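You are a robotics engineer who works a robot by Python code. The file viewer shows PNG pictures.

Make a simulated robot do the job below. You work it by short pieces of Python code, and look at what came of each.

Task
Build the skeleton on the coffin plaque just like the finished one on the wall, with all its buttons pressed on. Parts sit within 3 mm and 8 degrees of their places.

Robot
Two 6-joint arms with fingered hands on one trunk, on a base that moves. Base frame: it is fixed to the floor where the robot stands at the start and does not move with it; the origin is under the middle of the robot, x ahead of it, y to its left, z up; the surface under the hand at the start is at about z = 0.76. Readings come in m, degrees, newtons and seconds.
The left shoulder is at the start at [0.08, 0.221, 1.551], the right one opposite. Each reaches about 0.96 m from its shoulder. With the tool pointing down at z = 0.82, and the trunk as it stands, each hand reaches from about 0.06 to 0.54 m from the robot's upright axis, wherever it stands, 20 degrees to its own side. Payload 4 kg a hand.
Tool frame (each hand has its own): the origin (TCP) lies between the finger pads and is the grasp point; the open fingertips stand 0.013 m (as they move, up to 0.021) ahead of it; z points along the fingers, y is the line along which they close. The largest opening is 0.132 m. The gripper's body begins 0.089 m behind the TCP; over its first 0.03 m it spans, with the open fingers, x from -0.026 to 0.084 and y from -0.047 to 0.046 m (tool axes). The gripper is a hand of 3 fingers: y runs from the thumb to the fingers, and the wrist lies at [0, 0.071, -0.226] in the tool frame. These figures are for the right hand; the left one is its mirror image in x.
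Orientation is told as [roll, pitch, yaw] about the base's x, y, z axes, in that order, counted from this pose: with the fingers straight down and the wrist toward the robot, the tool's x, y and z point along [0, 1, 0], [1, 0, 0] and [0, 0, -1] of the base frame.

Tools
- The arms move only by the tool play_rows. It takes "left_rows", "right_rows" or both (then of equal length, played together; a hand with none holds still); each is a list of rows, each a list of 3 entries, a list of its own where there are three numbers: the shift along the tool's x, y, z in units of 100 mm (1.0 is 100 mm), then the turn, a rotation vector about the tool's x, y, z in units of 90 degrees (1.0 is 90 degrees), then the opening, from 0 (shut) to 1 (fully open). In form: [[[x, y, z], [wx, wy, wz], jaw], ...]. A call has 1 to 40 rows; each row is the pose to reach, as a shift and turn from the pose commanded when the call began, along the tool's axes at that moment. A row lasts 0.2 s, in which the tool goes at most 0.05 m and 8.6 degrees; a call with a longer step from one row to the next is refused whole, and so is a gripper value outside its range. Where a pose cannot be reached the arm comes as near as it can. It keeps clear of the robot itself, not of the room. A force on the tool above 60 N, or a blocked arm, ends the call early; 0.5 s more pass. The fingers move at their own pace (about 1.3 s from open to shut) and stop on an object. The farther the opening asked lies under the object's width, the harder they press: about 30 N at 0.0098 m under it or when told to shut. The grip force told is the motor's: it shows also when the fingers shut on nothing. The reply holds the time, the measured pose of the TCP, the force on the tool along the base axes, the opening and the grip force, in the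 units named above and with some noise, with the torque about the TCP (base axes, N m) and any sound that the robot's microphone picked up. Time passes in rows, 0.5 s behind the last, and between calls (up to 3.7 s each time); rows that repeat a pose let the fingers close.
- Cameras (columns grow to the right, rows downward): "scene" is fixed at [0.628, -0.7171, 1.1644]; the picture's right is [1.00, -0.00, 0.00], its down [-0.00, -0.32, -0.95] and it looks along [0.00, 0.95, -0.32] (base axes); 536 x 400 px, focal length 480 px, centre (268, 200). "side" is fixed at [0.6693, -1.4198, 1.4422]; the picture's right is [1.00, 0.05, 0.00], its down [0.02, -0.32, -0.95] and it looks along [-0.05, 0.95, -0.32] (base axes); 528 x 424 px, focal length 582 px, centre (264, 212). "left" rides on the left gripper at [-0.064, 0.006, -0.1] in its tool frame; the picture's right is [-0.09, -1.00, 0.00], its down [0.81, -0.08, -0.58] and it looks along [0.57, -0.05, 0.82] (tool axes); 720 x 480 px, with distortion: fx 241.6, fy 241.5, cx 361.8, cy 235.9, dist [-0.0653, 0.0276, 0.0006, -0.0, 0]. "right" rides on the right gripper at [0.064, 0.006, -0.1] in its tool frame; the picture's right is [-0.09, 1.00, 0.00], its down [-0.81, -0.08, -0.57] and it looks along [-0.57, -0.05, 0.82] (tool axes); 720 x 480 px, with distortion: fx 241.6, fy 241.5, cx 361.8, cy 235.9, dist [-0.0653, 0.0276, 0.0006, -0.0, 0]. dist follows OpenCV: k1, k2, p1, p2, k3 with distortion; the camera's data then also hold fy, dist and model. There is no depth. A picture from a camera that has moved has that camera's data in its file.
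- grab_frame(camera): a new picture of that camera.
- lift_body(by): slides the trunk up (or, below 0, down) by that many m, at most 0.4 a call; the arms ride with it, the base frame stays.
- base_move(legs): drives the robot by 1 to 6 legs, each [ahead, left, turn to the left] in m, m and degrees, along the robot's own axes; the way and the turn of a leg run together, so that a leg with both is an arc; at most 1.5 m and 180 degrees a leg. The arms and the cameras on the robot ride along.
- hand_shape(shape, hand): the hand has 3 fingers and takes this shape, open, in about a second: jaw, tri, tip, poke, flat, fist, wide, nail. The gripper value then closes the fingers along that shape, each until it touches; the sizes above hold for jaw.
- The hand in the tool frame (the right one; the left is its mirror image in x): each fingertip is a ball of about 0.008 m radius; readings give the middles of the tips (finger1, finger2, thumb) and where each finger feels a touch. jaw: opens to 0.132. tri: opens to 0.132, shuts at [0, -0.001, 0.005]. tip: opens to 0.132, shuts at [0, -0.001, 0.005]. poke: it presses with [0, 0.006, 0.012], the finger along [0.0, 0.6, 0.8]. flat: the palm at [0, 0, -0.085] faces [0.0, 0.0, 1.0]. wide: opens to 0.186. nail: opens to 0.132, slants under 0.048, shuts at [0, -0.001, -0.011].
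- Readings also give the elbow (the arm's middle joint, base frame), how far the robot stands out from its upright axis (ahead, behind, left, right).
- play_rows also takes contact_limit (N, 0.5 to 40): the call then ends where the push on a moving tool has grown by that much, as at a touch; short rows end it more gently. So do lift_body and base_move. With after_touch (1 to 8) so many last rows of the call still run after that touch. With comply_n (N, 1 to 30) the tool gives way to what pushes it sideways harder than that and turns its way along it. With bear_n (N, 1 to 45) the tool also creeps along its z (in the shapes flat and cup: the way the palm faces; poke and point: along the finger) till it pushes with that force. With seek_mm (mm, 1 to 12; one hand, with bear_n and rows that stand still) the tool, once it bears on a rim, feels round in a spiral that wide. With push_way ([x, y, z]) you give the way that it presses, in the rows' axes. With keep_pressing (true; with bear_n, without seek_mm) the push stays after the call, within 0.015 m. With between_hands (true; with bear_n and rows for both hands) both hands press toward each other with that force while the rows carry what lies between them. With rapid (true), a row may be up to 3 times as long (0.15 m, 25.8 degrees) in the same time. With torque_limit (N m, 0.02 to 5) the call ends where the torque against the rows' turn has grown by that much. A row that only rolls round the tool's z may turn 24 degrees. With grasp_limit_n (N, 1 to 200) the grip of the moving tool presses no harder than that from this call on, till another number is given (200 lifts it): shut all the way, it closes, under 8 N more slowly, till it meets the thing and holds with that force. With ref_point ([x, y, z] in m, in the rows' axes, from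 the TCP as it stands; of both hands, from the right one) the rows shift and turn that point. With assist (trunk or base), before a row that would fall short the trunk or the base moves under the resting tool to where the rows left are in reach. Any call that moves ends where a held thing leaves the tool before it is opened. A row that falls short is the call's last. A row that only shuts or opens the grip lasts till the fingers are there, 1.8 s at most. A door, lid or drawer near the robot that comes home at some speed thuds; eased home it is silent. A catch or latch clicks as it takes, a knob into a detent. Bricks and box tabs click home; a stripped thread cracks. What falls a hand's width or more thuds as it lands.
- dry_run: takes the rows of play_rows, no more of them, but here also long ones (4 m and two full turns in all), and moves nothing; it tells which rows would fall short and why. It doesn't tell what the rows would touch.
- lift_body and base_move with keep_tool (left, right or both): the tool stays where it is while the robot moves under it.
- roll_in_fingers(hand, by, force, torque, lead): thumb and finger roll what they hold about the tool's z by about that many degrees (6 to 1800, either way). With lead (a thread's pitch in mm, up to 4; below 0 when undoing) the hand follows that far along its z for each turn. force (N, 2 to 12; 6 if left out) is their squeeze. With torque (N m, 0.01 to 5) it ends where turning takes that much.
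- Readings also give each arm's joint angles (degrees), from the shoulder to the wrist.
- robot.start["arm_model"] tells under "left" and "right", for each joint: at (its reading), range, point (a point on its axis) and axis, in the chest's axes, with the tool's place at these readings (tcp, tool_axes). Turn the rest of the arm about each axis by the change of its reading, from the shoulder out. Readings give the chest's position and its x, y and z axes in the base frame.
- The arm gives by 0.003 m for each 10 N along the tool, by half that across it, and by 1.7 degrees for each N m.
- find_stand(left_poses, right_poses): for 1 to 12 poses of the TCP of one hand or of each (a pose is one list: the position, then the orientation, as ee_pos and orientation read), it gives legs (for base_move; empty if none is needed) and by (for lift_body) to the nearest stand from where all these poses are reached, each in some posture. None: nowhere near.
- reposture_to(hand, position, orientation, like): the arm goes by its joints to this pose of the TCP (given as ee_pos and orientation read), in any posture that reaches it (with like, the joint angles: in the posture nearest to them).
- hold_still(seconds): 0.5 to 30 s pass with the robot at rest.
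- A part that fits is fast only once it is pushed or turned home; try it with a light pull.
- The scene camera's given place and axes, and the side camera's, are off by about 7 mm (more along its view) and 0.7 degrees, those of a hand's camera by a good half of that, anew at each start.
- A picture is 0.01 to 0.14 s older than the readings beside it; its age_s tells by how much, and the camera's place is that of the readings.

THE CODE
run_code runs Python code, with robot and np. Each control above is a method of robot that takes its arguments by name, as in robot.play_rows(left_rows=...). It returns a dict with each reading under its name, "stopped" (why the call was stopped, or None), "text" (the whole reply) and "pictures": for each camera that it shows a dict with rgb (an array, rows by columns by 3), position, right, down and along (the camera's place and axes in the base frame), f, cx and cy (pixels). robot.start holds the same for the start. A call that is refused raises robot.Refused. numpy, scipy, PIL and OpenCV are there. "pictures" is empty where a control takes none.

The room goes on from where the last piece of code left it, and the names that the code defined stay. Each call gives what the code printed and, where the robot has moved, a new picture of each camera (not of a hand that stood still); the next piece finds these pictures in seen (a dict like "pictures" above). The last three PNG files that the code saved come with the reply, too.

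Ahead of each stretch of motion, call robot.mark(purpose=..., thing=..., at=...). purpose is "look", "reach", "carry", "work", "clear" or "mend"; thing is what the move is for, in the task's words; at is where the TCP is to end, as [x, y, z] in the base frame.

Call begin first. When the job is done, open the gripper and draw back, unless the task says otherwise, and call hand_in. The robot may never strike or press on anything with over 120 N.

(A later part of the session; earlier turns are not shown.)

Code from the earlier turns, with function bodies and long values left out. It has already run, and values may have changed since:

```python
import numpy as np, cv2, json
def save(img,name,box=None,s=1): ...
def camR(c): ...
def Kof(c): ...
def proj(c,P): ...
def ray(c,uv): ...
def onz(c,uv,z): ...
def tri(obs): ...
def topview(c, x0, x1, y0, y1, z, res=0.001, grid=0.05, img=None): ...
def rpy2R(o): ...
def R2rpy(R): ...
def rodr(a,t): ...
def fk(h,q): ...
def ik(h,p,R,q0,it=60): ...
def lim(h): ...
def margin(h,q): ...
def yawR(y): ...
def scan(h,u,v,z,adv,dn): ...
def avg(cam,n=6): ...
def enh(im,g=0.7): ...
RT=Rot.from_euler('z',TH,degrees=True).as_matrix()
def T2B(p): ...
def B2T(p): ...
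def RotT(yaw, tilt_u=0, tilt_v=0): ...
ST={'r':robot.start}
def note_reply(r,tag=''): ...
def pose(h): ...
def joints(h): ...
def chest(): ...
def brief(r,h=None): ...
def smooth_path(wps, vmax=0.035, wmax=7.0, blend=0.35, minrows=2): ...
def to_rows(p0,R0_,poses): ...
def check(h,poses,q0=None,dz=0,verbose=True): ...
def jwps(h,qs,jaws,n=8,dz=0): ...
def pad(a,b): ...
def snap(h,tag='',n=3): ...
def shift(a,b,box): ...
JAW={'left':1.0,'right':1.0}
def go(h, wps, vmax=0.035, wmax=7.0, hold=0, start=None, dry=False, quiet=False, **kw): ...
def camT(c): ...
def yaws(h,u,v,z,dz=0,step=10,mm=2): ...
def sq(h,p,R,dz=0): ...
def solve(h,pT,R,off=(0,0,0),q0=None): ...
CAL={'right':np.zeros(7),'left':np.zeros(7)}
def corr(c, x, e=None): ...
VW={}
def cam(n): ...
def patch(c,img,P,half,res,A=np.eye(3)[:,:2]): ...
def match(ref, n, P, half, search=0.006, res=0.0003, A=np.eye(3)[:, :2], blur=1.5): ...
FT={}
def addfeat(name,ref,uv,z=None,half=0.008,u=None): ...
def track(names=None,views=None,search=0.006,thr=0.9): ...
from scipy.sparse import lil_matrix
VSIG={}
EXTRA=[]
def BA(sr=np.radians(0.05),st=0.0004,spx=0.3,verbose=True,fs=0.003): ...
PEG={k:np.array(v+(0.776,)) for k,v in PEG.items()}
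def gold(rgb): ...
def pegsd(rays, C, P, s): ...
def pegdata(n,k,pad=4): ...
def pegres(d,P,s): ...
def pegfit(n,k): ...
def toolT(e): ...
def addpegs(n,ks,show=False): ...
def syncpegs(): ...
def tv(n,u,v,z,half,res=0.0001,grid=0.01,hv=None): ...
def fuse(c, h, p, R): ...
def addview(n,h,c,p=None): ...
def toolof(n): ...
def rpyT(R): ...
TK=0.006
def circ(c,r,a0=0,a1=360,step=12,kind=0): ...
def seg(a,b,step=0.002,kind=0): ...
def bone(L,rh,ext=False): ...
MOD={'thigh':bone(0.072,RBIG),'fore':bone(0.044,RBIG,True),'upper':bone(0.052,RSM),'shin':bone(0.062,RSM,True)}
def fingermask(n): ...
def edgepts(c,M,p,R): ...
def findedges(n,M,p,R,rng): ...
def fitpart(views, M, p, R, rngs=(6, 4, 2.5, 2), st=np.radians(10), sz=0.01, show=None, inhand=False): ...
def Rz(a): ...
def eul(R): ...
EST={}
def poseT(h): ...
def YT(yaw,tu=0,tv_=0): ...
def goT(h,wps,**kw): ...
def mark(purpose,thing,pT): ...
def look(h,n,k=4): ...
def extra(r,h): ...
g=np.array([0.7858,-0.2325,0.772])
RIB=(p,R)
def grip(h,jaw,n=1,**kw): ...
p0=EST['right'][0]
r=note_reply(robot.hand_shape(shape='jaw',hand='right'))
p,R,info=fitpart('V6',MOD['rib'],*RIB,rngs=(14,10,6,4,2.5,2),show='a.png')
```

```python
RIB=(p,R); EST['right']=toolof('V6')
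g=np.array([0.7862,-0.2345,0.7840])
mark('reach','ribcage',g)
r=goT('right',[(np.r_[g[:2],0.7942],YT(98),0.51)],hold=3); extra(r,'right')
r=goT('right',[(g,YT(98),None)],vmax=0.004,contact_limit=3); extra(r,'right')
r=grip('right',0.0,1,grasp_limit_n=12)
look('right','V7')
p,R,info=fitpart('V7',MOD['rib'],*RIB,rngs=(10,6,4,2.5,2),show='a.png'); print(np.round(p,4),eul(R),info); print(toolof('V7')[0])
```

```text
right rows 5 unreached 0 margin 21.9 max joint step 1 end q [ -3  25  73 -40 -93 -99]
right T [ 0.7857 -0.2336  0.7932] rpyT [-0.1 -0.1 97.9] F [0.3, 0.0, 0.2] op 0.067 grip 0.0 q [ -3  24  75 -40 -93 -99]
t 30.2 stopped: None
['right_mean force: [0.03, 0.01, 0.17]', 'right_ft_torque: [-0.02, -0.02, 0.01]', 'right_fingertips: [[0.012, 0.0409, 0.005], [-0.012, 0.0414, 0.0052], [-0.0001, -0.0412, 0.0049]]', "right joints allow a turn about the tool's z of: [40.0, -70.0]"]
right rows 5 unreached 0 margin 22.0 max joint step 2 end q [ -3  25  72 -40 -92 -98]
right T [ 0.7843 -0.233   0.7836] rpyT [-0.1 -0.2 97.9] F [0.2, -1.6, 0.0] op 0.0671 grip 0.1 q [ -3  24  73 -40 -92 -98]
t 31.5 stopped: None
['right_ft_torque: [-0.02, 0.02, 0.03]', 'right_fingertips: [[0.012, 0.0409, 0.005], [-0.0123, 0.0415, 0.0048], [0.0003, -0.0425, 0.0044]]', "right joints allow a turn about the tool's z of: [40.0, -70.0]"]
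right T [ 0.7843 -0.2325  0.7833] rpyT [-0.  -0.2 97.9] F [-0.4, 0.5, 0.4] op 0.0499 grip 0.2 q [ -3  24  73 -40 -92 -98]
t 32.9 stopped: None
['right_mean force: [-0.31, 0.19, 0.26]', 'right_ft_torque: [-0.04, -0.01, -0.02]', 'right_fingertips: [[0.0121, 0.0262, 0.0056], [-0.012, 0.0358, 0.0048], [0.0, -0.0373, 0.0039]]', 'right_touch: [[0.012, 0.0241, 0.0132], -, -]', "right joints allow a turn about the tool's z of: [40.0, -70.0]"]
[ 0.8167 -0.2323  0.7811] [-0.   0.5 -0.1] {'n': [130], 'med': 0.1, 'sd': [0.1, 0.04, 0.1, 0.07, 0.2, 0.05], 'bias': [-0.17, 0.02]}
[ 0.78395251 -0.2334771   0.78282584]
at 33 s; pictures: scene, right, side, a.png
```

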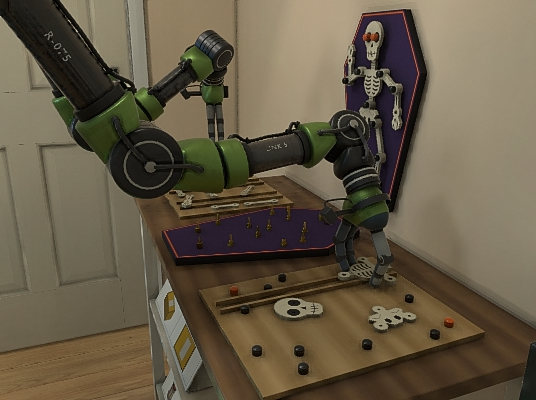

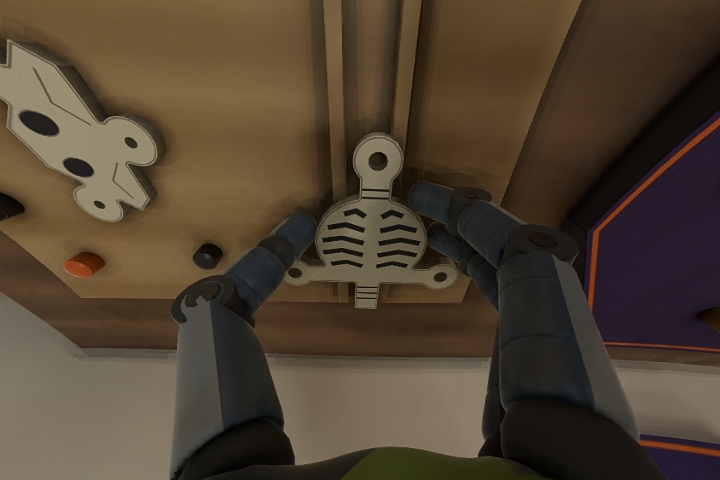

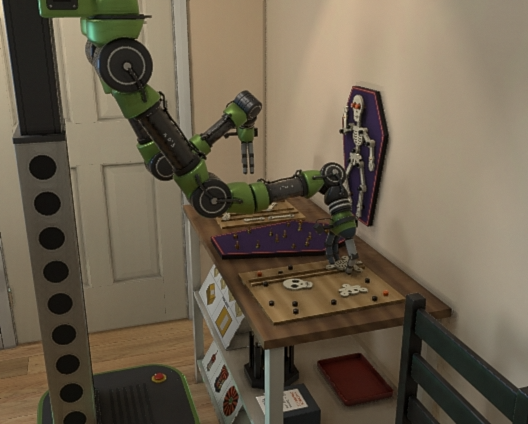

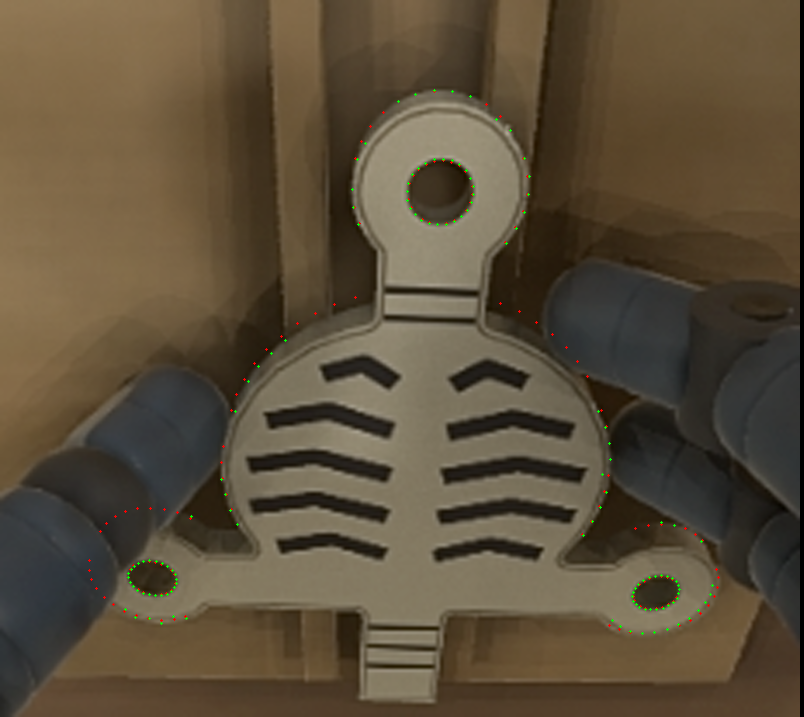

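```python
RIB=(p,R); tp,tR_=toolof('V7'); EST['right']=(tp,tR_)
for t in VW['V7']['tips']: print('tip in the part frame',np.round(R.T@(tp+tR_@t-p)*1e3,1))
r=note_reply(robot.hold_still(seconds=0.5)); brief(r,'right'); extra(r,'right')
```

```text
tip in the part frame [-48.3  23.1  -4.2]
tip in the part frame [-25.8  35.9  -3.1]
tip in the part frame [-27.5 -38.1  -2.5]
right T [ 0.7847 -0.2316  0.7844] rpyT [-0.  -0.2 97.9] F [-0.6, 1.3, 0.2] op 0.0463 grip 11.3 q [ -3  24  73 -40 -92 -98]
t 33.4 stopped: None
['right_mean force: [-0.4, 0.68, 1.29]', 'right_ft_torque: [0.02, -0.01, -0.03]', 'right_fingertips: [[0.0122, 0.0211, 0.007], [-0.012, 0.0355, 0.0044], [-0.0001, -0.0358, 0.0035]]', 'right_touch: [[0.0116, 0.0153, 0.0077], -, -]']
at 33 s; pictures: scene, right, side
```

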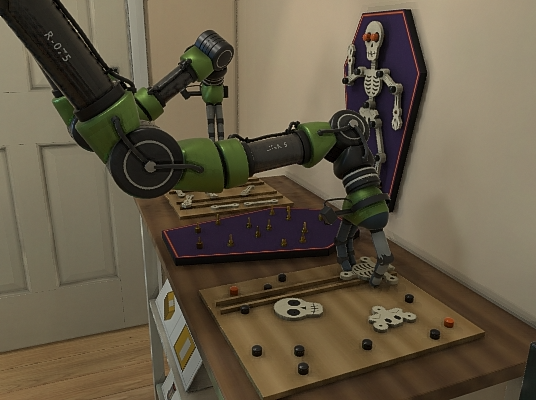

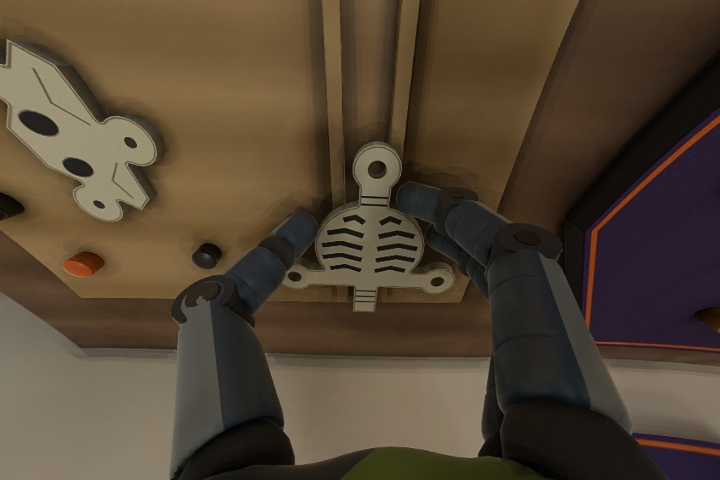

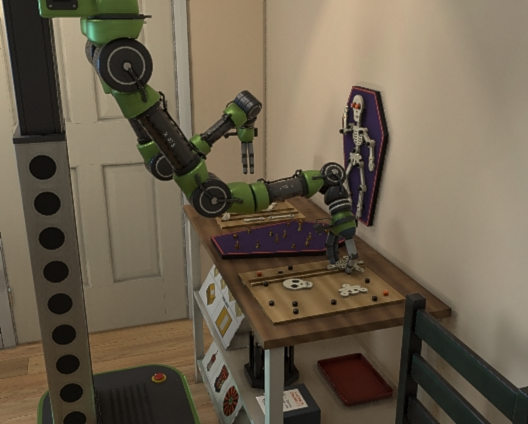

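```python
EST['right']=poseT('right'); p0=EST['right'][0]
mark('mend','ribcage',[0.821,-0.233,0.803])
r=grip('right',0.53,1)
r=goT('right',[(p0+[0,0,0.016],YT(98),None),(np.array([0.821,-0.233,0.803]),YT(90),0.87)],vmax=0.012,wmax=3,hold=2); extra(r,'right')
look('right','V8')
p,R,info=fitpart('V8',MOD['rib'],RIB[0]+[0.004,0,0],RIB[1],rngs=(14,10,6,4,2.5,2),show='a.png'); print(np.round(p,4),eul(R),info); print(toolof('V8')[0])
```

```text
right T [ 0.7855 -0.2334  0.7837] rpyT [-0.1 -0.1 97.9] F [-0.5, -0.8, 0.4] op 0.0695 grip 0.0 q [ -3  24  73 -40 -92 -98]
t 34.4 stopped: None
['right_mean force: [-0.41, 0.23, -0.11]', 'right_ft_torque: [-0.01, -0.05, -0.01]', 'right_fingertips: [[0.0116, 0.0432, 0.0051], [-0.0121, 0.043, 0.0051], [0.0002, -0.0439, 0.0029]]', "right joints allow a turn about the tool's z of: [40.0, -70.0]"]
right rows 9 unreached 0 margin 19.7 max joint step 4 end q [ -3  33  61 -40 -95 -91]
right T [ 0.8218 -0.2347  0.8015] rpyT [-0.   0.5 90.2] F [0.3, -0.2, 0.1] op 0.1152 grip 0.1 q [ -2  32  62 -41 -95 -91]
t 36.3 stopped: None
['right_mean force: [0.23, 0.04, -0.07]', 'right_ft_torque: [0.02, 0.02, -0.01]', 'right_fingertips: [[0.0124, 0.0647, 0.0063], [-0.0118, 0.0637, 0.0065], [-0.0004, -0.0657, 0.0033]]', "right joints allow a turn about the tool's z of: [50.0, -80.0]"]
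[ 0.8227 -0.231   0.7813] [-0.   1.  -1.3] {'n': [152], 'med': 0.11, 'sd': [0.03, 0.04, 0.07, 0.09, 0.39, 0.04], 'bias': [-0.16, -0.03]}
[ 0.82175965 -0.23540191  0.8013589 ]
at 36 s; pictures: scene, right, side, a.png
```

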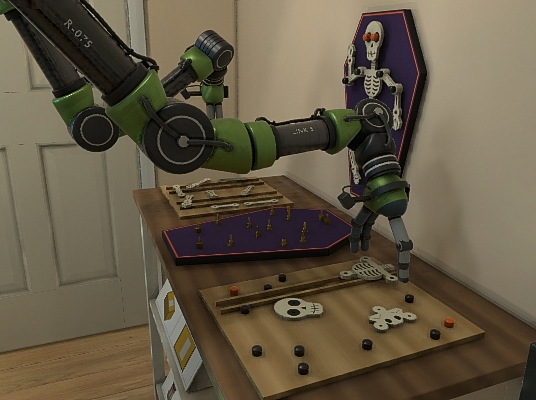

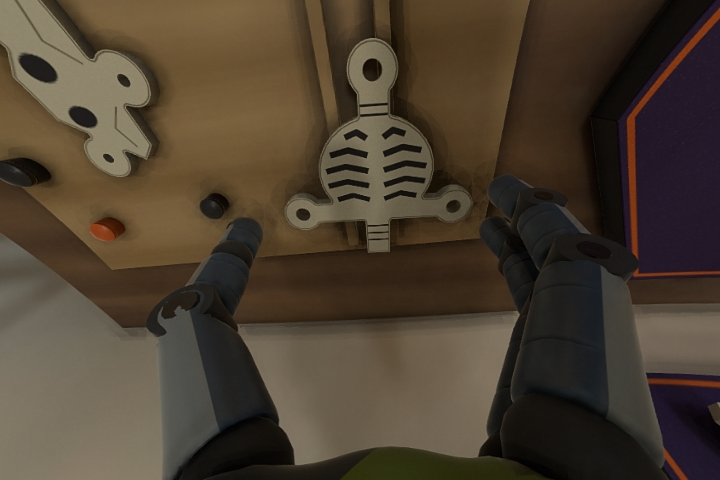

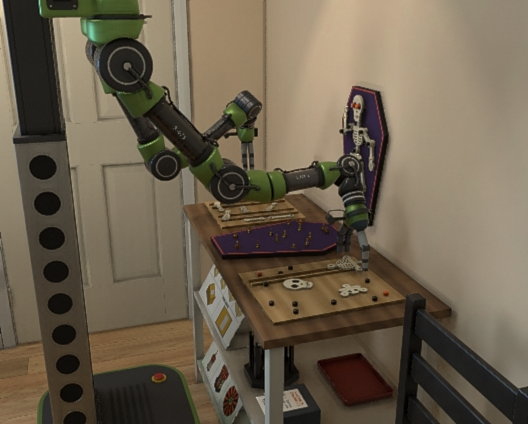

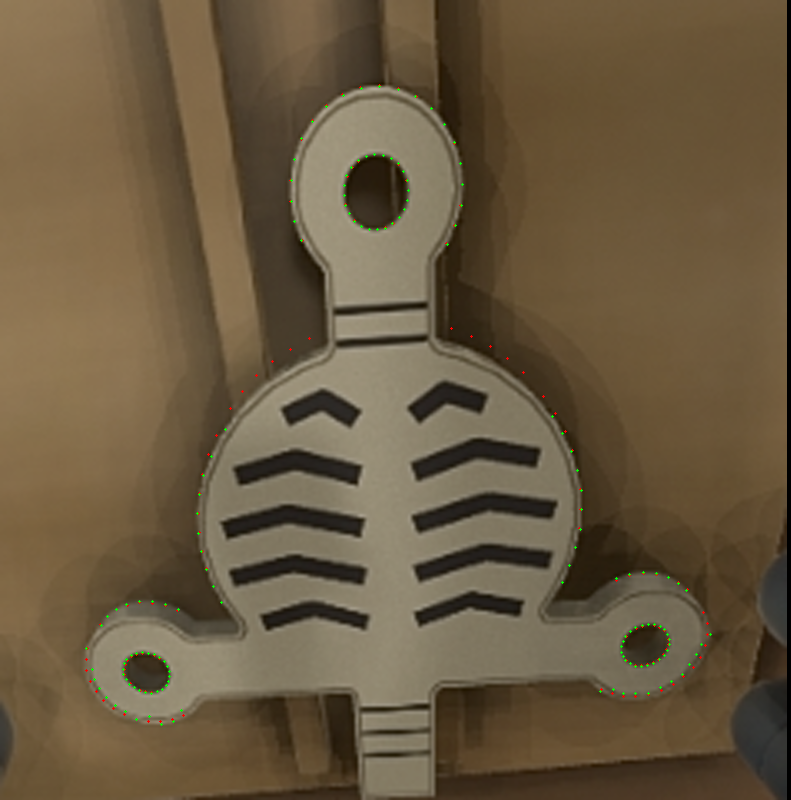

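```python
import inspect
ZP={}   # point name -> (z, sigma)
def BA(sr=np.radians(0.06),st=0.0004,spx=0.25,verbose=True,fs=0.002):
    fn=[k for k,f in FT.items() if len(f['obs'])>=2]; vn=[n for n in VW if not VW[n].get('out')]
    x0=np.r_[CAL['right'],CAL['left'],np.concatenate([VW[n]['e'] for n in vn]),np.concatenate([FT[k]['P'] for k in fn])]
    o=14+6*len(vn)
    byv={n:[(i,FT[k]['obs'][n],FT[k].get('w',1.0)) for i,k in enumerate(fn) if n in FT[k]['obs']] for n in vn}
    byv={n:(np.array([a[0] for a in l],int),np.array([a[1] for a in l]).reshape(-1,2),np.array([a[2] for a in l])) for n,l in byv.items()}
    pri=np.r_[[np.radians(0.5)]*3,[0.004]*3,fs]; zk=[k for k in ZP if k in fn]; zi=[fn.index(k) for k in zk]
    def res(x,raw=False):
        C={'right':x[:7],'left':x[7:14]}; Pts=x[o:].reshape(-1,3); out=[]; rr={}
        for i,n in enumerate(vn):
            e=x[14+6*i:20+6*i]; idx,uv,w=byv[n]
            if len(idx):
                d=proj(corr(VW[n]['c'],C[VW[n]['h']],e),Pts[idx])-uv; rr[n]=d
                d=d*w[:,None]/spx; a=np.linalg.norm(d,axis=1,keepdims=True); d=d*np.sqrt(np.log1p(a*a/4)*4/(a*a+1e-12))
                out.append(d.ravel())
            a,b=VSIG.get(n,(sr,st)); out.append(e/np.r_[[a]*3,[b]*3])
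        out.append(np.array([(Pts[i,2]-ZP[k][0])/ZP[k][1] for i,k in zip(zi,zk)]))
        out+= [x[:7]/pri,x[7:14]/pri]+[np.ravel(f(C)) for f in EXTRA]
        return rr if raw else np.concatenate(out)
    m=len(res(x0)); Sp=lil_matrix((m,len(x0)),dtype=int); row=0
    for i,n in enumerate(vn):
        idx=byv[n][0]; hc=0 if VW[n]['h']=='right' else 7
        for j in idx:
            Sp[row:row+2,hc:hc+7]=1; Sp[row:row+2,14+6*i:20+6*i]=1; Sp[row:row+2,o+3*j:o+3*j+3]=1; row+=2
        Sp[row:row+6,14+6*i:20+6*i]=1; row+=6
    for j in zi: Sp[row,o+3*j+2]=1; row+=1
    Sp[row:,:14]=1
    from scipy.optimize._numdiff import approx_derivative,group_columns
    Sp=Sp.tocsc(); grp=group_columns(Sp); x=x0.copy(); lam=1e-7; r0=res(x)
    for it in range(25):
        J=approx_derivative(res,x,method='2-point',abs_step=1e-7,sparsity=(Sp,grp),f0=r0); H=(J.T@J).toarray()
        for _ in range(8):
            dx=-np.linalg.solve(H+lam*np.diag(np.diag(H))+1e-3*np.eye(len(x)),J.T@r0); r1=res(x+dx)
            if r1@r1<r0@r0: break
            lam*=10
        else: break
        done=r0@r0-r1@r1<2e-2; x+=dx; r0=r1; lam/=5
        if done: break
    sd=np.sqrt(np.diag(np.linalg.inv(H+1e-3*np.eye(len(x)))))
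    CAL['right']=x[:7].copy(); CAL['left']=x[7:14].copy()
    for i,n in enumerate(vn): VW[n]['e']=x[14+6*i:20+6*i].copy()
    for i,k in enumerate(fn): FT[k]['P']=x[o+3*i:o+3*i+3].copy(); FT[k]['sd']=sd[o+3*i:o+3*i+3]
    rr=res(x,True); syncpegs()
    if verbose:
        print('cost %.1f of %d'%(r0@r0,m-len(x)))
        for j,h in enumerate(('right','left')):
            print(h,'rot',np.round(np.degrees(CAL[h][:3]),2),'+-',np.round(np.degrees(sd[7*j:7*j+3]),2),'mm',np.round(CAL[h][3:6]*1e3,1),'+-',np.round(sd[7*j+3:7*j+6]*1e3,1),'f %.4f'%CAL[h][6])
        for n in (vn if verbose is True else verbose):
            if n in rr:
                d=np.linalg.norm(rr[n],axis=1); print(' ',n,len(d),'rms %.2f'%np.sqrt(np.mean(d**2)),'worst',fn[byv[n][0][d.argmax()]],'%.1f'%d.max(),'e',np.round(np.degrees(VW[n]['e'][:3]),2),np.round(VW[n]['e'][3:]*1e3,1))
def live(): return [k for k,f in FT.items() if not f.get('peg') and not f.get('dead')]
addfeat('pel_w','V2',(188,132),0.7745,0.0075); addfeat('pel_h1','V2',(98,94),0.7745,0.007); addfeat('pel_h2','V2',(168,188),0.7745,0.007)
for k in ('tr_a','tr_b','tr_c'): FT[k]['w']=0.5
for n in ('V5','V7'): VW[n]['out']=True
track(live(),search=0.005)
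ZP['pel_a']=(0.7751,0.0005)
BA(); track(live(),search=0.003); BA(verbose=False)
for k in live(): print(k,np.round(FT[k]['P'],4),len(FT[k]['obs']),end='; ')
p,R,info=fitpart('V8',MOD['rib'],p,R); print('\n',np.round(p,4),eul(R),info); print(toolof('V8')[0]); RIB=(p,R)
```

```text
cost 49.1 of 184
right rot [-0.41 -0.1   0.09] +- [0.08 0.08 0.06] mm [-3.8 -2.   0.6] +- [0.4 0.6 0.6] f -0.0004
left rot [ 0.36 -0.07  0.33] +- [0.13 0.09 0.07] mm [-2.3  1.3 -3.1] +- [0.6 1.  1.1] f -0.0001
  R0 8 rms 0.06 worst tr_b 0.1 e [ 0.02  0.03 -0.  ] [ 0.1 -0.1 -0.2]
  R1 21 rms 0.11 worst tr_c 0.2 e [-0.02  0.01  0.05] [-0.  -0.6  0.8]
  W1 8 rms 0.11 worst tr_c 0.2 e [ 0.   -0.02 -0.03] [-0.1  0.  -0.1]
  W4 20 rms 0.12 worst tr_c 0.4 e [-0.03  0.   -0.01] [0.  0.3 0.4]
  V1 20 rms 0.14 worst tr_c 0.4 e [-0.04  0.    0.02] [-0.1  0.3 -0.5]
  V2 10 rms 0.07 worst tr_b 0.2 e [ 0.03 -0.02  0.03] [ 0.1 -0.2  0.2]
  L0 3 rms 0.04 worst tB_1 0.1 e [-0.01  0.02  0.  ] [0.1 0.  0.1]
  L1 21 rms 0.10 worst uB_1 0.2 e [ 0.01 -0.03  0.08] [ 0.3  0.  -0.1]
  L4 17 rms 0.09 worst fA_h 0.2 e [-0.01  0.04 -0.09] [-0.1  0.2 -0.3]
  L5 15 rms 0.08 worst elL 0.2 e [ 0.01 -0.03  0.01] [-0.3 -0.2  0.3]
  V3 5 rms 0.25 worst tr_c 0.4 e [ 0.   -0.03  0.04] [-0.2 -0.2  0.2]
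  V4 4 rms 0.16 worst tr_c 0.2 e [-0.01  0.02 -0.05] [-0.   0.4  0.1]
  V6 5 rms 0.19 worst tr_c 0.4 e [ 0.01  0.   -0.01] [ 0.  -0.2  0.2]
  V8 5 rms 0.52 worst tr_c 1.2 e [ 0.02  0.01 -0.01] [ 0.2 -0.1 -0.5]
pel_a [ 0.7528 -0.3715  0.7747] 8; skull_n [ 0.6426 -0.2956  0.7746] 3; skull_e [ 0.6287 -0.2924  0.7747] 2; pq_sr [ 0.7854 -0.11    0.7769] 3; pq_tr [ 0.8943 -0.0475  0.7763] 4; pq_tl [0.899  0.0939 0.7759] 3; pq_sl [0.7874 0.1575 0.7759] 2; pq_br [ 0.499  -0.0469  0.7769] 2; pq_bl [0.5068 0.1002 0.776 ] 1; tr_a [ 0.5159 -0.4477  0.7692] 2; tr_b [ 0.8637 -0.4401  0.7686] 12; tr_c [ 0.8579 -0.1624  0.7682] 13; w_br [ 0.9436 -0.0788  0.8229] 4; w_bl [0.9447 0.0658 0.8236] 3; w_f1 [ 0.925  -0.0468  0.8535] 3; w_f2 [0.9265 0.0217 0.8734] 1; w_pel [ 0.9261 -0.0066  1.0114] 2; w_rib [ 0.9322 -0.0052  1.0777] 2; fB_h [0.5813 0.2483 0.7838] 2; fB_e [0.6052 0.3096 0.7819] 3; fA_h [0.6701 0.3541 0.7743] 2; fA_e [0.666  0.289  0.7827] 3; sB_f [0.6264 0.3946 0.7833] 3; sB_k [0.6901 0.4512 0.7831] 4; sA_f [0.749  0.2888 0.7836] 2; uB_1 [0.591  0.3487 0.7763] 3; uB_2 [0.5886 0.3998 0.7868] 2; uA_1 [0.6485 0.2238 0.7742] 3; tB_1 [0.7352 0.4597 0.7772] 4; pel_w [ 0.749  -0.3413  0.7746] 9; pel_h1 [ 0.7259 -0.3801  0.7746] 3; pel_h2 [ 0.7817 -0.3735  0.7747] 9; 
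 [ 0.8222 -0.2308  0.7827] [-0.   1.  -1.3] {'n': [152], 'med': 0.11, 'sd': [0.03, 0.03, 0.07, 0.09, 0.39, 0.04], 'bias': [-0.16, -0.03]}
[ 0.82138572 -0.2351622   0.80168287]
at 36 s; pictures: none, as the robot has not moved
```

```python
EST['right']=toolof('V8')
g=np.array([0.8220,-0.2322,0.7846])
mark('reach','ribcage',g)
r=goT('right',[(g+[0,0,0.008],YT(88.7,0,1.0),None),(g,YT(88.7,0,1.0),None)],vmax=0.005,contact_limit=3); extra(r,'right')
look('right','V9'); VW['V9']['out']=True
p,R,info=fitpart('V9',MOD['rib'],*RIB,rngs=(10,6,4,2.5,2)); tp,tR_=toolof('V9')
tips=np.array([R.T@(tp+tR_@t-p)*1e3 for t in VW['V9']['tips']]); print(np.round(p,4),eul(R),np.round(tips,1))
if abs(tips[2,0])<2.5 and abs(tips[:2,0].mean())<2.5 and np.all(np.abs(tips[:,2]+3)<2.5):
    r=grip('right',0.0,4,grasp_limit_n=12)
    look('right','V10'); VW['V10']['out']=True
    p,R,info=fitpart('V10',MOD['rib'],p,R,rngs=(10,6,4,2.5,2),show='a.png'); tp,tR_=toolof('V10')
    print(np.round(p,4),eul(R),info,np.round([R.T@(tp+tR_@t-p)*1e3 for t in VW['V10']['tips']],1))
```

```text
right rows 6 unreached 0 margin 20.1 max joint step 2 end q [ -3  34  57 -39 -93 -88]
right T [ 0.8225 -0.2327  0.7847] rpyT [-0.3 -0.9 88.2] F [0.2, 0.0, 0.5] op 0.1153 grip 0.1 q [ -2  33  59 -39 -94 -88]
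t 38.0 stopped: None
['right_ft_torque: [0.01, 0.0, 0.01]', 'right_fingertips: [[0.0124, 0.0647, 0.0063], [-0.0118, 0.0637, 0.0065], [-0.0004, -0.0657, 0.0033]]', "right joints allow a turn about the tool's z of: [70.0, -80.0]"]
[ 0.8221 -0.2313  0.7827] [ 0.1  0.7 -1.3] [[-11.5  62.8  -3.6]
 [ 12.7  61.6  -3.5]
 [  0.3 -67.7  -2.4]]
right T [ 0.8227 -0.2322  0.7848] rpyT [-0.3 -0.9 88.2] F [-0.1, 0.0, -0.7] op 0.0949 grip 11.9 q [ -2  33  59 -39 -94 -88]
t 39.7 stopped: None
['right_mean force: [0.04, -0.14, -0.01]', 'right_ft_torque: [-0.04, 0.01, -0.03]', 'right_fingertips: [[0.0124, 0.0569, 0.005], [-0.0121, 0.0547, 0.0051], [-0.0008, -0.0559, 0.0054]]', 'right_touch: [[0.0079, 0.0527, 0.0053], [-0.0067, 0.0527, 0.0048], [-0.0013, -0.0498, 0.0046]]', "right joints allow a turn about the tool's z of: [70.0, -80.0]"]
[ 0.8227 -0.2293  0.7827] [-0.1  0.5 -0.5] {'n': [142], 'med': 0.11, 'sd': [0.03, 0.03, 0.06, 0.07, 0.31, 0.03], 'bias': [-0.17, 0.05]} [[-11.3  53.6  -2.2]
 [ 13.1  50.9  -2.1]
 [ -0.3 -59.4  -4.5]]
at 40 s; pictures: scene, right, side, a.png
```

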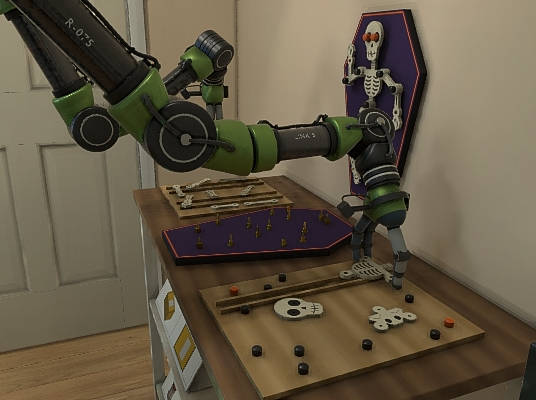

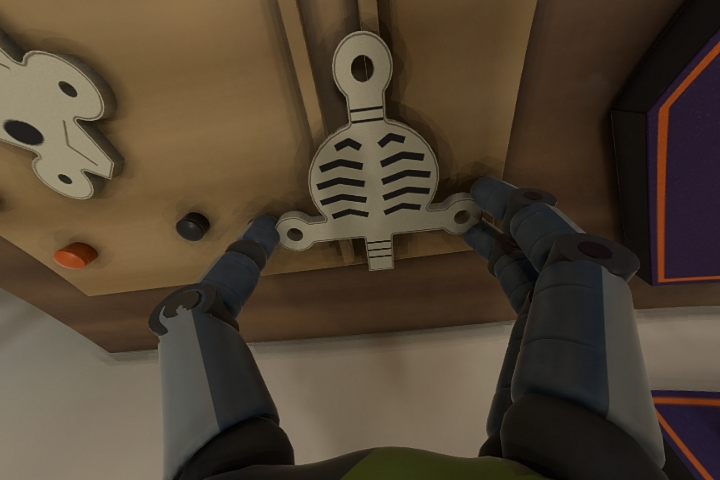

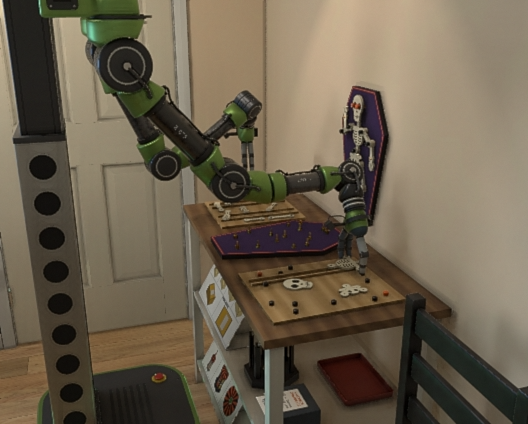

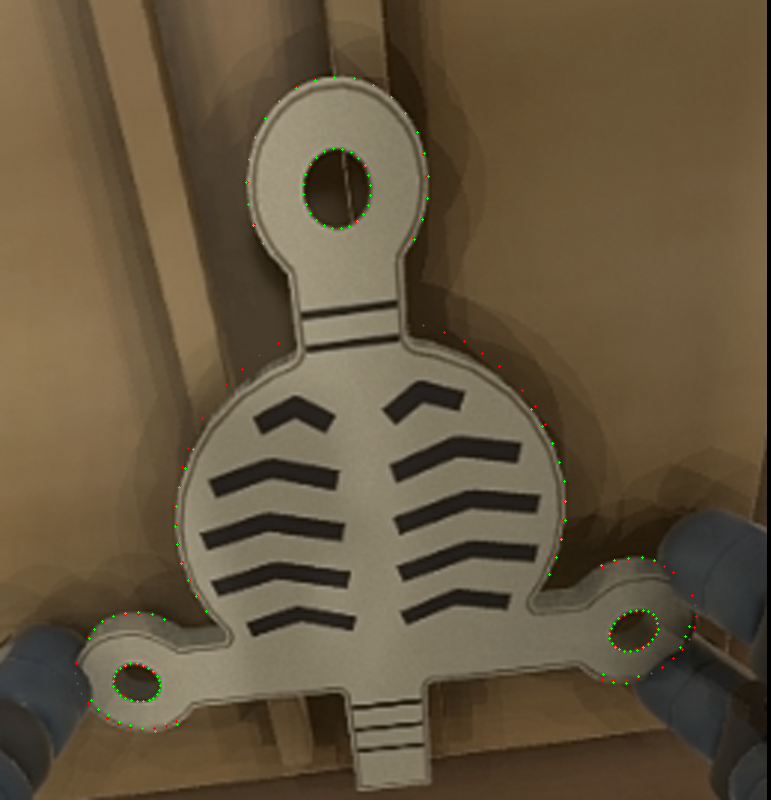

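```python
HELD={}
HELD['right']=(tR_.T@(p-tp),tR_.T@R)
def occl(n):
    v=VW[n]
    if 'occ' not in v:
        a=cv2.GaussianBlur(v['c']['rgb'].astype(np.float32),(0,0),0.8); g=gold(a)
        purple=(a[...,2]>a[...,1]*1.08)&(a[...,0]>a[...,1]*1.05)
        m=((g<0.4)&~purple).astype(np.uint8)
        v['occ']=cv2.dilate(cv2.morphologyEx(m,cv2.MORPH_OPEN,np.ones((4,4))),np.ones((5,5)))
    return v['occ']
_pegdata=pegdata
def pegdata(n,k,pad=4):
    d=_pegdata(n,k,pad)
    if d is None: return None
    ok=occl(n)[d['UV'][:,1],d['UV'][:,0]]==0; d['frac']=ok.mean()
    if d['frac']<0.7: return None
    for q in ('rays','g','UV'): d[q]=d[q][ok]
    return d
COVERED=set()
def autopegs(n,thr=0.125):
    got=[]
    for k in PEG:
        if k in FT: FT[k]['obs'].pop(n,None) if k not in COVERED else None
        if k in COVERED: continue
        f=pegfit(n,k)
        if f is not None and f[1]<thr and f[2][0]-f[2][1]>0.4 and np.abs(f[3]).max()<4:
            FT[k]['obs'][n]=f[0]; got.append(k)
    return got
def refer(n,full=True,search=0.004):
    track(live(),views=[n],search=search); got=autopegs(n)
    BA(verbose=False); got=autopegs(n); track(live(),views=[n],search=0.002); BA(verbose=[n] if full else False)
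    print('  pegs',got,'feats',[k for k in live() if n in FT[k]['obs']])
def seat(M,names,flip=False):
    # best level pose (xy, yaw) of the part on these pegs
    A=M['holes'][:,:2]; Bp=np.array([PEG[k][:2] for k in names]); a=A-A.mean(0); b=Bp-Bp.mean(0)
    th=np.arctan2((a[:,0]*b[:,1]-a[:,1]*b[:,0]).sum(),(a*b).sum()); R=Rz(np.degrees(th))
    return Bp.mean(0)-R[:2,:2]@A.mean(0),R
def toolfor(h,pp,PR):
    ph,Rh=HELD[h]; Rt=PR@Rh.T; return np.asarray(pp)-Rt@ph,Rt
addpegs('L5',['shL'],True); addpegs('W4',['shL'],True); BA(verbose=False)
xy,PR=seat(MOD['rib'],['shL','shR','waist']); print(xy,eul(PR),PEG['shL'])
ZPL=0.7768
hp,hR=toolfor('right',np.r_[xy,ZPL+0.0235+0.006+0.012],PR); print(hp,rpyT(hR),sq('right',hp,RT@hR),sq('right',hp-[0,0,0.03],RT@hR))
EST['right']=(tp,tR_)
mark('carry','ribcage',hp-[0,0,0.03])
r=goT('right',[(tp+[0,0,0.045],tR_,None),(np.r_[hp[0],hp[1]-0.03,0.835],hR,None),(hp,hR,None)],vmax=0.03,hold=2); extra(r,'right')
look('right','V11'); refer('V11')
ph,Rh,info=fitpart('V11',MOD['rib'],*HELD['right'],inhand=True,show='a.png'); print(np.round(ph-HELD['right'][0],4),info); HELD['right']=(ph,Rh)
def gaps(h,n,M,names):
    tp,tR_=toolof(n); ph,Rh=HELD[h]; p=tp+tR_@ph; R=tR_@Rh
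    H=p+(M['holes']+[0,0,-TK])@R.T
    print('part',eul(R),'hole bottoms minus pegs (mm):',[np.round((a-np.r_[PEG[k][:2],ZPL])*1e3,1).tolist() for a,k in zip(H,names)])
    return H
gaps('right','V11',MOD['rib'],['shL','shR','waist'])
```

```text
L5 shL 0.10 [ 2.04 -1.89]
W4 shL 0.07 [-0.06  0.53]
[0.77991326 0.02289966] [ 0.   0.  -0.3] [0.7800668  0.06496132 0.77797494]
[0.77976826 0.01928239 0.82022144] [-0.72575149 -1.01246436 88.59160365] [-27, 38, 56, -36, -110, -69] m5 [-27, 39, 49, -35, -106, -65] m9
right rows 15 unreached 0 margin 3.1 max joint step 4 end q [ -27   38   56  -36 -110  -69]
right T [0.7799 0.0191 0.822 ] rpyT [-0.6 -1.4 88.8] F [0.9, 0.0, -0.4] op 0.0949 grip 11.9 q [ -27   37   59  -36 -111  -70]
t 43.5 stopped: None
['right_mean force: [-0.08, 0.33, -0.55]', 'right_ft_torque: [0.0, 0.02, 0.0]', 'right_fingertips: [[0.0124, 0.0569, 0.005], [-0.0121, 0.0547, 0.0051], [-0.0008, -0.0559, 0.0054]]', 'right_touch: [[0.008, 0.0529, 0.0048], [-0.0066, 0.0517, 0.0047], [-0.001, -0.0499, 0.004]]', "right joints allow a turn about the tool's z of: [10.0, -100.0]"]
cost 57.7 of 211
right rot [-0.42 -0.07  0.1 ] +- [0.08 0.06 0.05] mm [-3.9 -1.7  0.4] +- [0.4 0.5 0.5] f -0.0004
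left rot [ 0.35 -0.06  0.32] +- [0.13 0.09 0.07] mm [-2.3  1.4 -3.4] +- [0.6 0.9 1. ] f -0.0001
  V11 13 rms 0.09 worst w_bl 0.2 e [ 0.04 -0.03 -0.03] [-0.4 -0.2  0.4]
  pegs ['eyeL', 'eyeR', 'elL', 'elR', 'wrR'] feats ['pq_sr', 'pq_tr', 'pq_tl', 'pq_sl', 'tr_c', 'w_br', 'w_bl', 'w_f1']
[-0.0003 -0.0001 -0.0003] {'n': [139], 'med': 0.09, 'sd': [0.03, 0.03, 0.06, 0.08, 0.28, 0.03], 'bias': [-0.19, 0.45]}
part [ 0.3 -0.7 -0. ] hole bottoms minus pegs (mm): [[-0.5, -1.8, 36.9], [-0.2, -1.6, 36.4], [-0.4, -2.0, 35.8]]
at 43 s; pictures: scene, right, side, a.png
```

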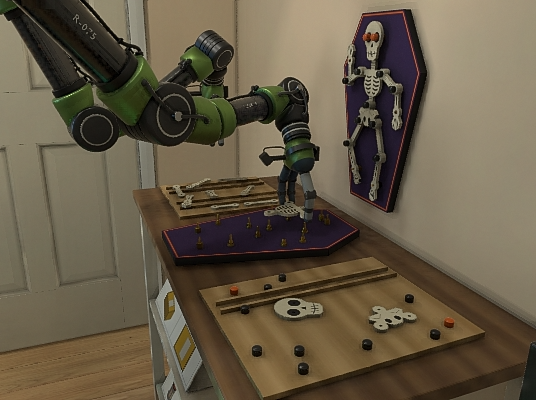

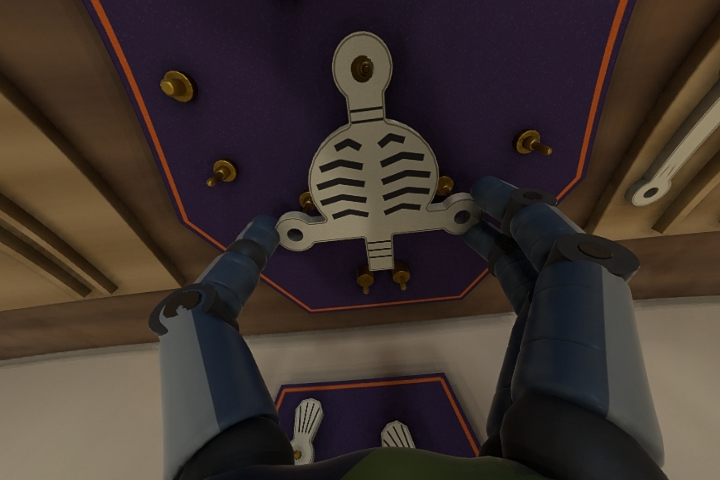

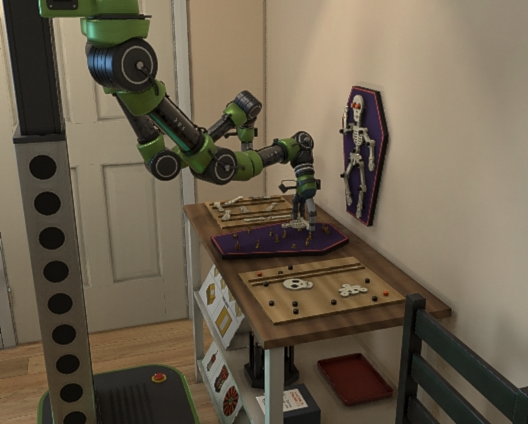

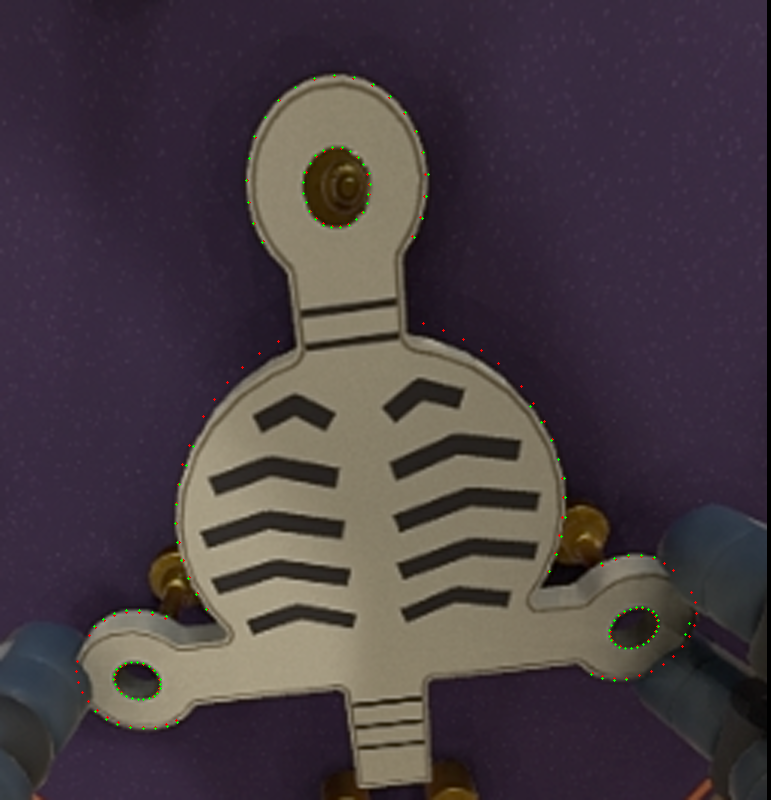

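```python
def lower(h,n,M,names,hts,vmax=0.004,cl=3,adj=(0,0)):
    # hts: heights of the part's underside over the plaque
    xy,PR=seat(M,names); EST[h]=toolof(n)
    w=[toolfor(h,np.r_[xy+adj,ZPL+z+TK],PR)+(None,) for z in hts]
    r=goT(h,w,vmax=vmax,wmax=1.5,contact_limit=cl,hold=1); extra(r,h); return r
def recheck(h,n,M,names,show='a.png',rngs=(6,4,2.5,2)):
    look(h,n); refer(n,full=False)
    ph,Rh,info=fitpart(n,M,*HELD[h],inhand=True,show=show,rngs=rngs); print('in hand moved',np.round((ph-HELD[h][0])*1e3,1),eul(HELD[h][1].T@Rh),info); HELD[h]=(ph,Rh)
    return gaps(h,n,M,names)
NM=['shL','shR','waist']
r=lower('right','V11',MOD['rib'],NM,[0.029,0.0145])
recheck('right','V12',MOD['rib'],NM)
```

```text
right rows 9 unreached 0 margin 4.5 max joint step 2 end q [ -27   39   51  -35 -108  -67]
right T [0.7795 0.0219 0.7984] rpyT [-0.2 -0.7 88.4] F [0.0, 1.1, 0.4] op 0.0949 grip 12.2 q [ -27   38   52  -36 -108  -67]
t 45.5 stopped: None
['right_ft_torque: [-0.02, 0.0, 0.05]', 'right_fingertips: [[0.0124, 0.0569, 0.005], [-0.0121, 0.0547, 0.0051], [-0.0008, -0.0559, 0.0054]]', 'right_touch: [[0.0075, 0.0518, 0.0052], [-0.0069, 0.0521, 0.0051], [-0.0007, -0.0501, 0.0042]]', "right joints allow a turn about the tool's z of: [20.0, -100.0]"]
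  pegs ['eyeL', 'eyeR', 'elL', 'elR', 'wrR'] feats ['pq_sr', 'pq_tr', 'pq_tl', 'pq_sl', 'w_bl']
in hand moved [-0.2 -0.1 -0.4] [-0.   0.1  0. ] {'n': [135], 'med': 0.1, 'sd': [0.03, 0.03, 0.07, 0.08, 0.27, 0.03], 'bias': [-0.29, 0.41]}
part [-0.3 -0.1 -0.4] hole bottoms minus pegs (mm): [[0.4, 0.9, 13.3], [0.1, 1.2, 13.8], [0.3, 1.1, 13.4]]
at 45 s; pictures: scene, right, side, a.png
```

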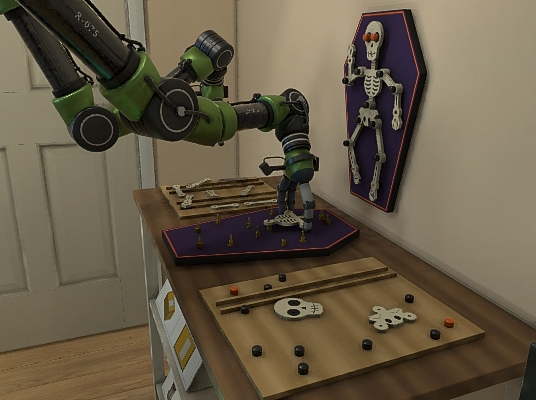

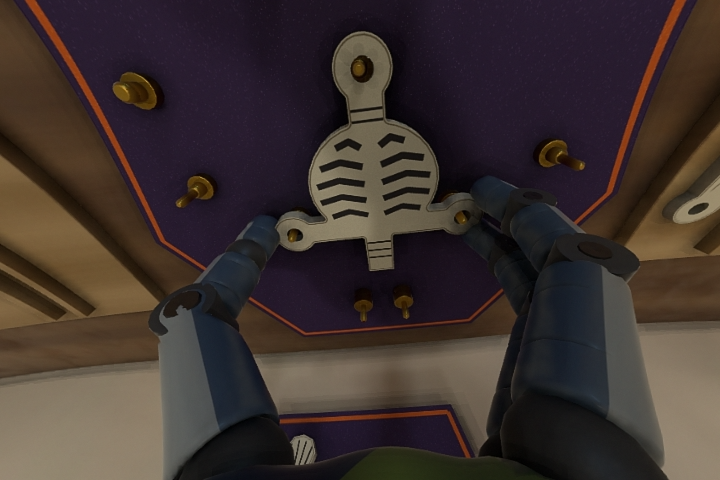

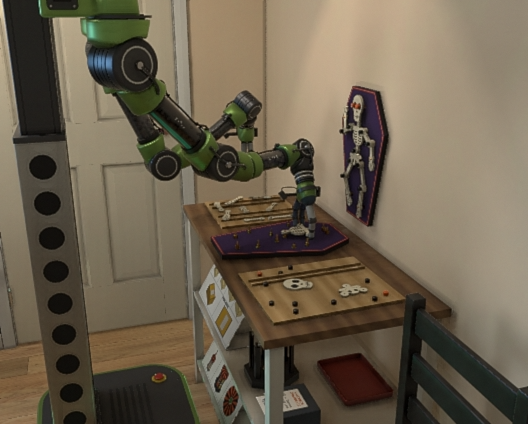

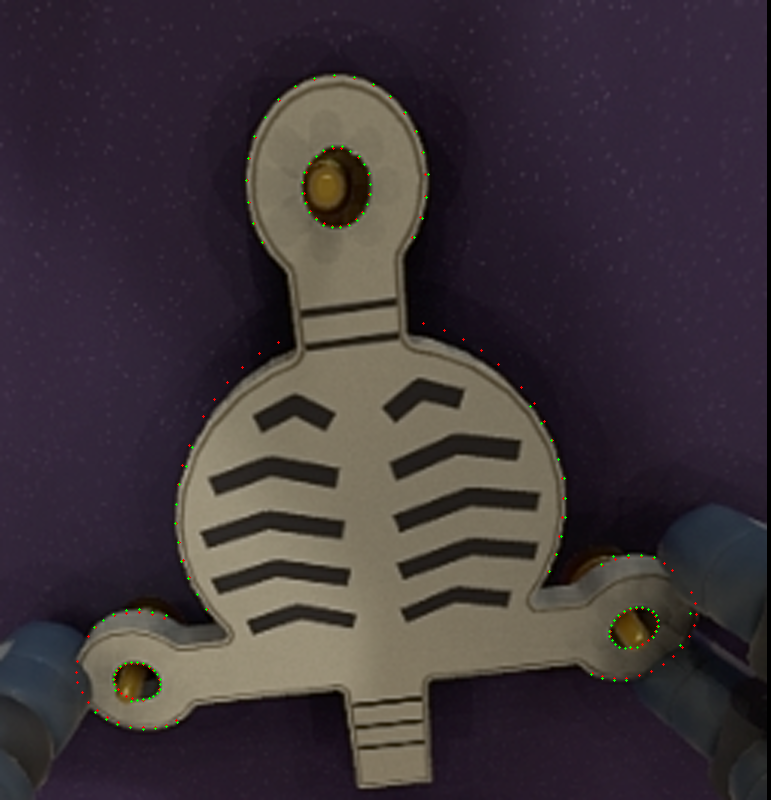

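```python
MOVES=[]
_go=go
def go(h,wps,**kw):
    st=kw.get('start') or pose(h); r0=ST['r']; r=_go(h,wps,**kw)
    if not kw.get('dry'): MOVES.append(dict(h=h,start=st,wps=wps,r0=r0,r=r,nv=len(VW)))
    return r
r=lower('right','V12',MOD['rib'],NM,[0.012,0.0066],vmax=0.002)
recheck('right','V13',MOD['rib'],NM)
```

```text
right rows 7 unreached 0 margin 7.7 max joint step 2 end q [ -27   39   49  -35 -106  -66]
right T [0.7801 0.0203 0.7935] rpyT [ 0.  -1.2 88.5] F [0.4, 1.5, 3.9] op 0.0949 grip 12.5 q [ -27   38   51  -35 -107  -66]
t 47.0 stopped: None
['right_ft_torque: [-0.17, -0.06, -0.02]', 'right_fingertips: [[0.0124, 0.0569, 0.005], [-0.0127, 0.0557, 0.0057], [-0.0008, -0.0559, 0.0054]]', 'right_touch: [[0.0069, 0.052, 0.004], [-0.0062, 0.0514, 0.0042], [-0.0003, -0.0521, 0.0052]]', "right joints allow a turn about the tool's z of: [240.0, -100.0]"]
  pegs ['eyeR', 'elL', 'elR', 'wrR'] feats ['pq_sr', 'pq_tr', 'pq_tl', 'pq_sl', 'w_bl']
in hand moved [-0.  -0.1  0.1] [0.1 0.4 0.1] {'n': [129], 'med': 0.12, 'sd': [0.03, 0.04, 0.09, 0.1, 0.3, 0.04], 'bias': [-0.39, 0.38]}
part [ 0.2  0.5 -0.4] hole bottoms minus pegs (mm): [[-0.2, 0.3, 7.9], [-0.5, 0.6, 7.6], [-0.3, 0.4, 8.3]]
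at 47 s; pictures: scene, right, side, a.png
```

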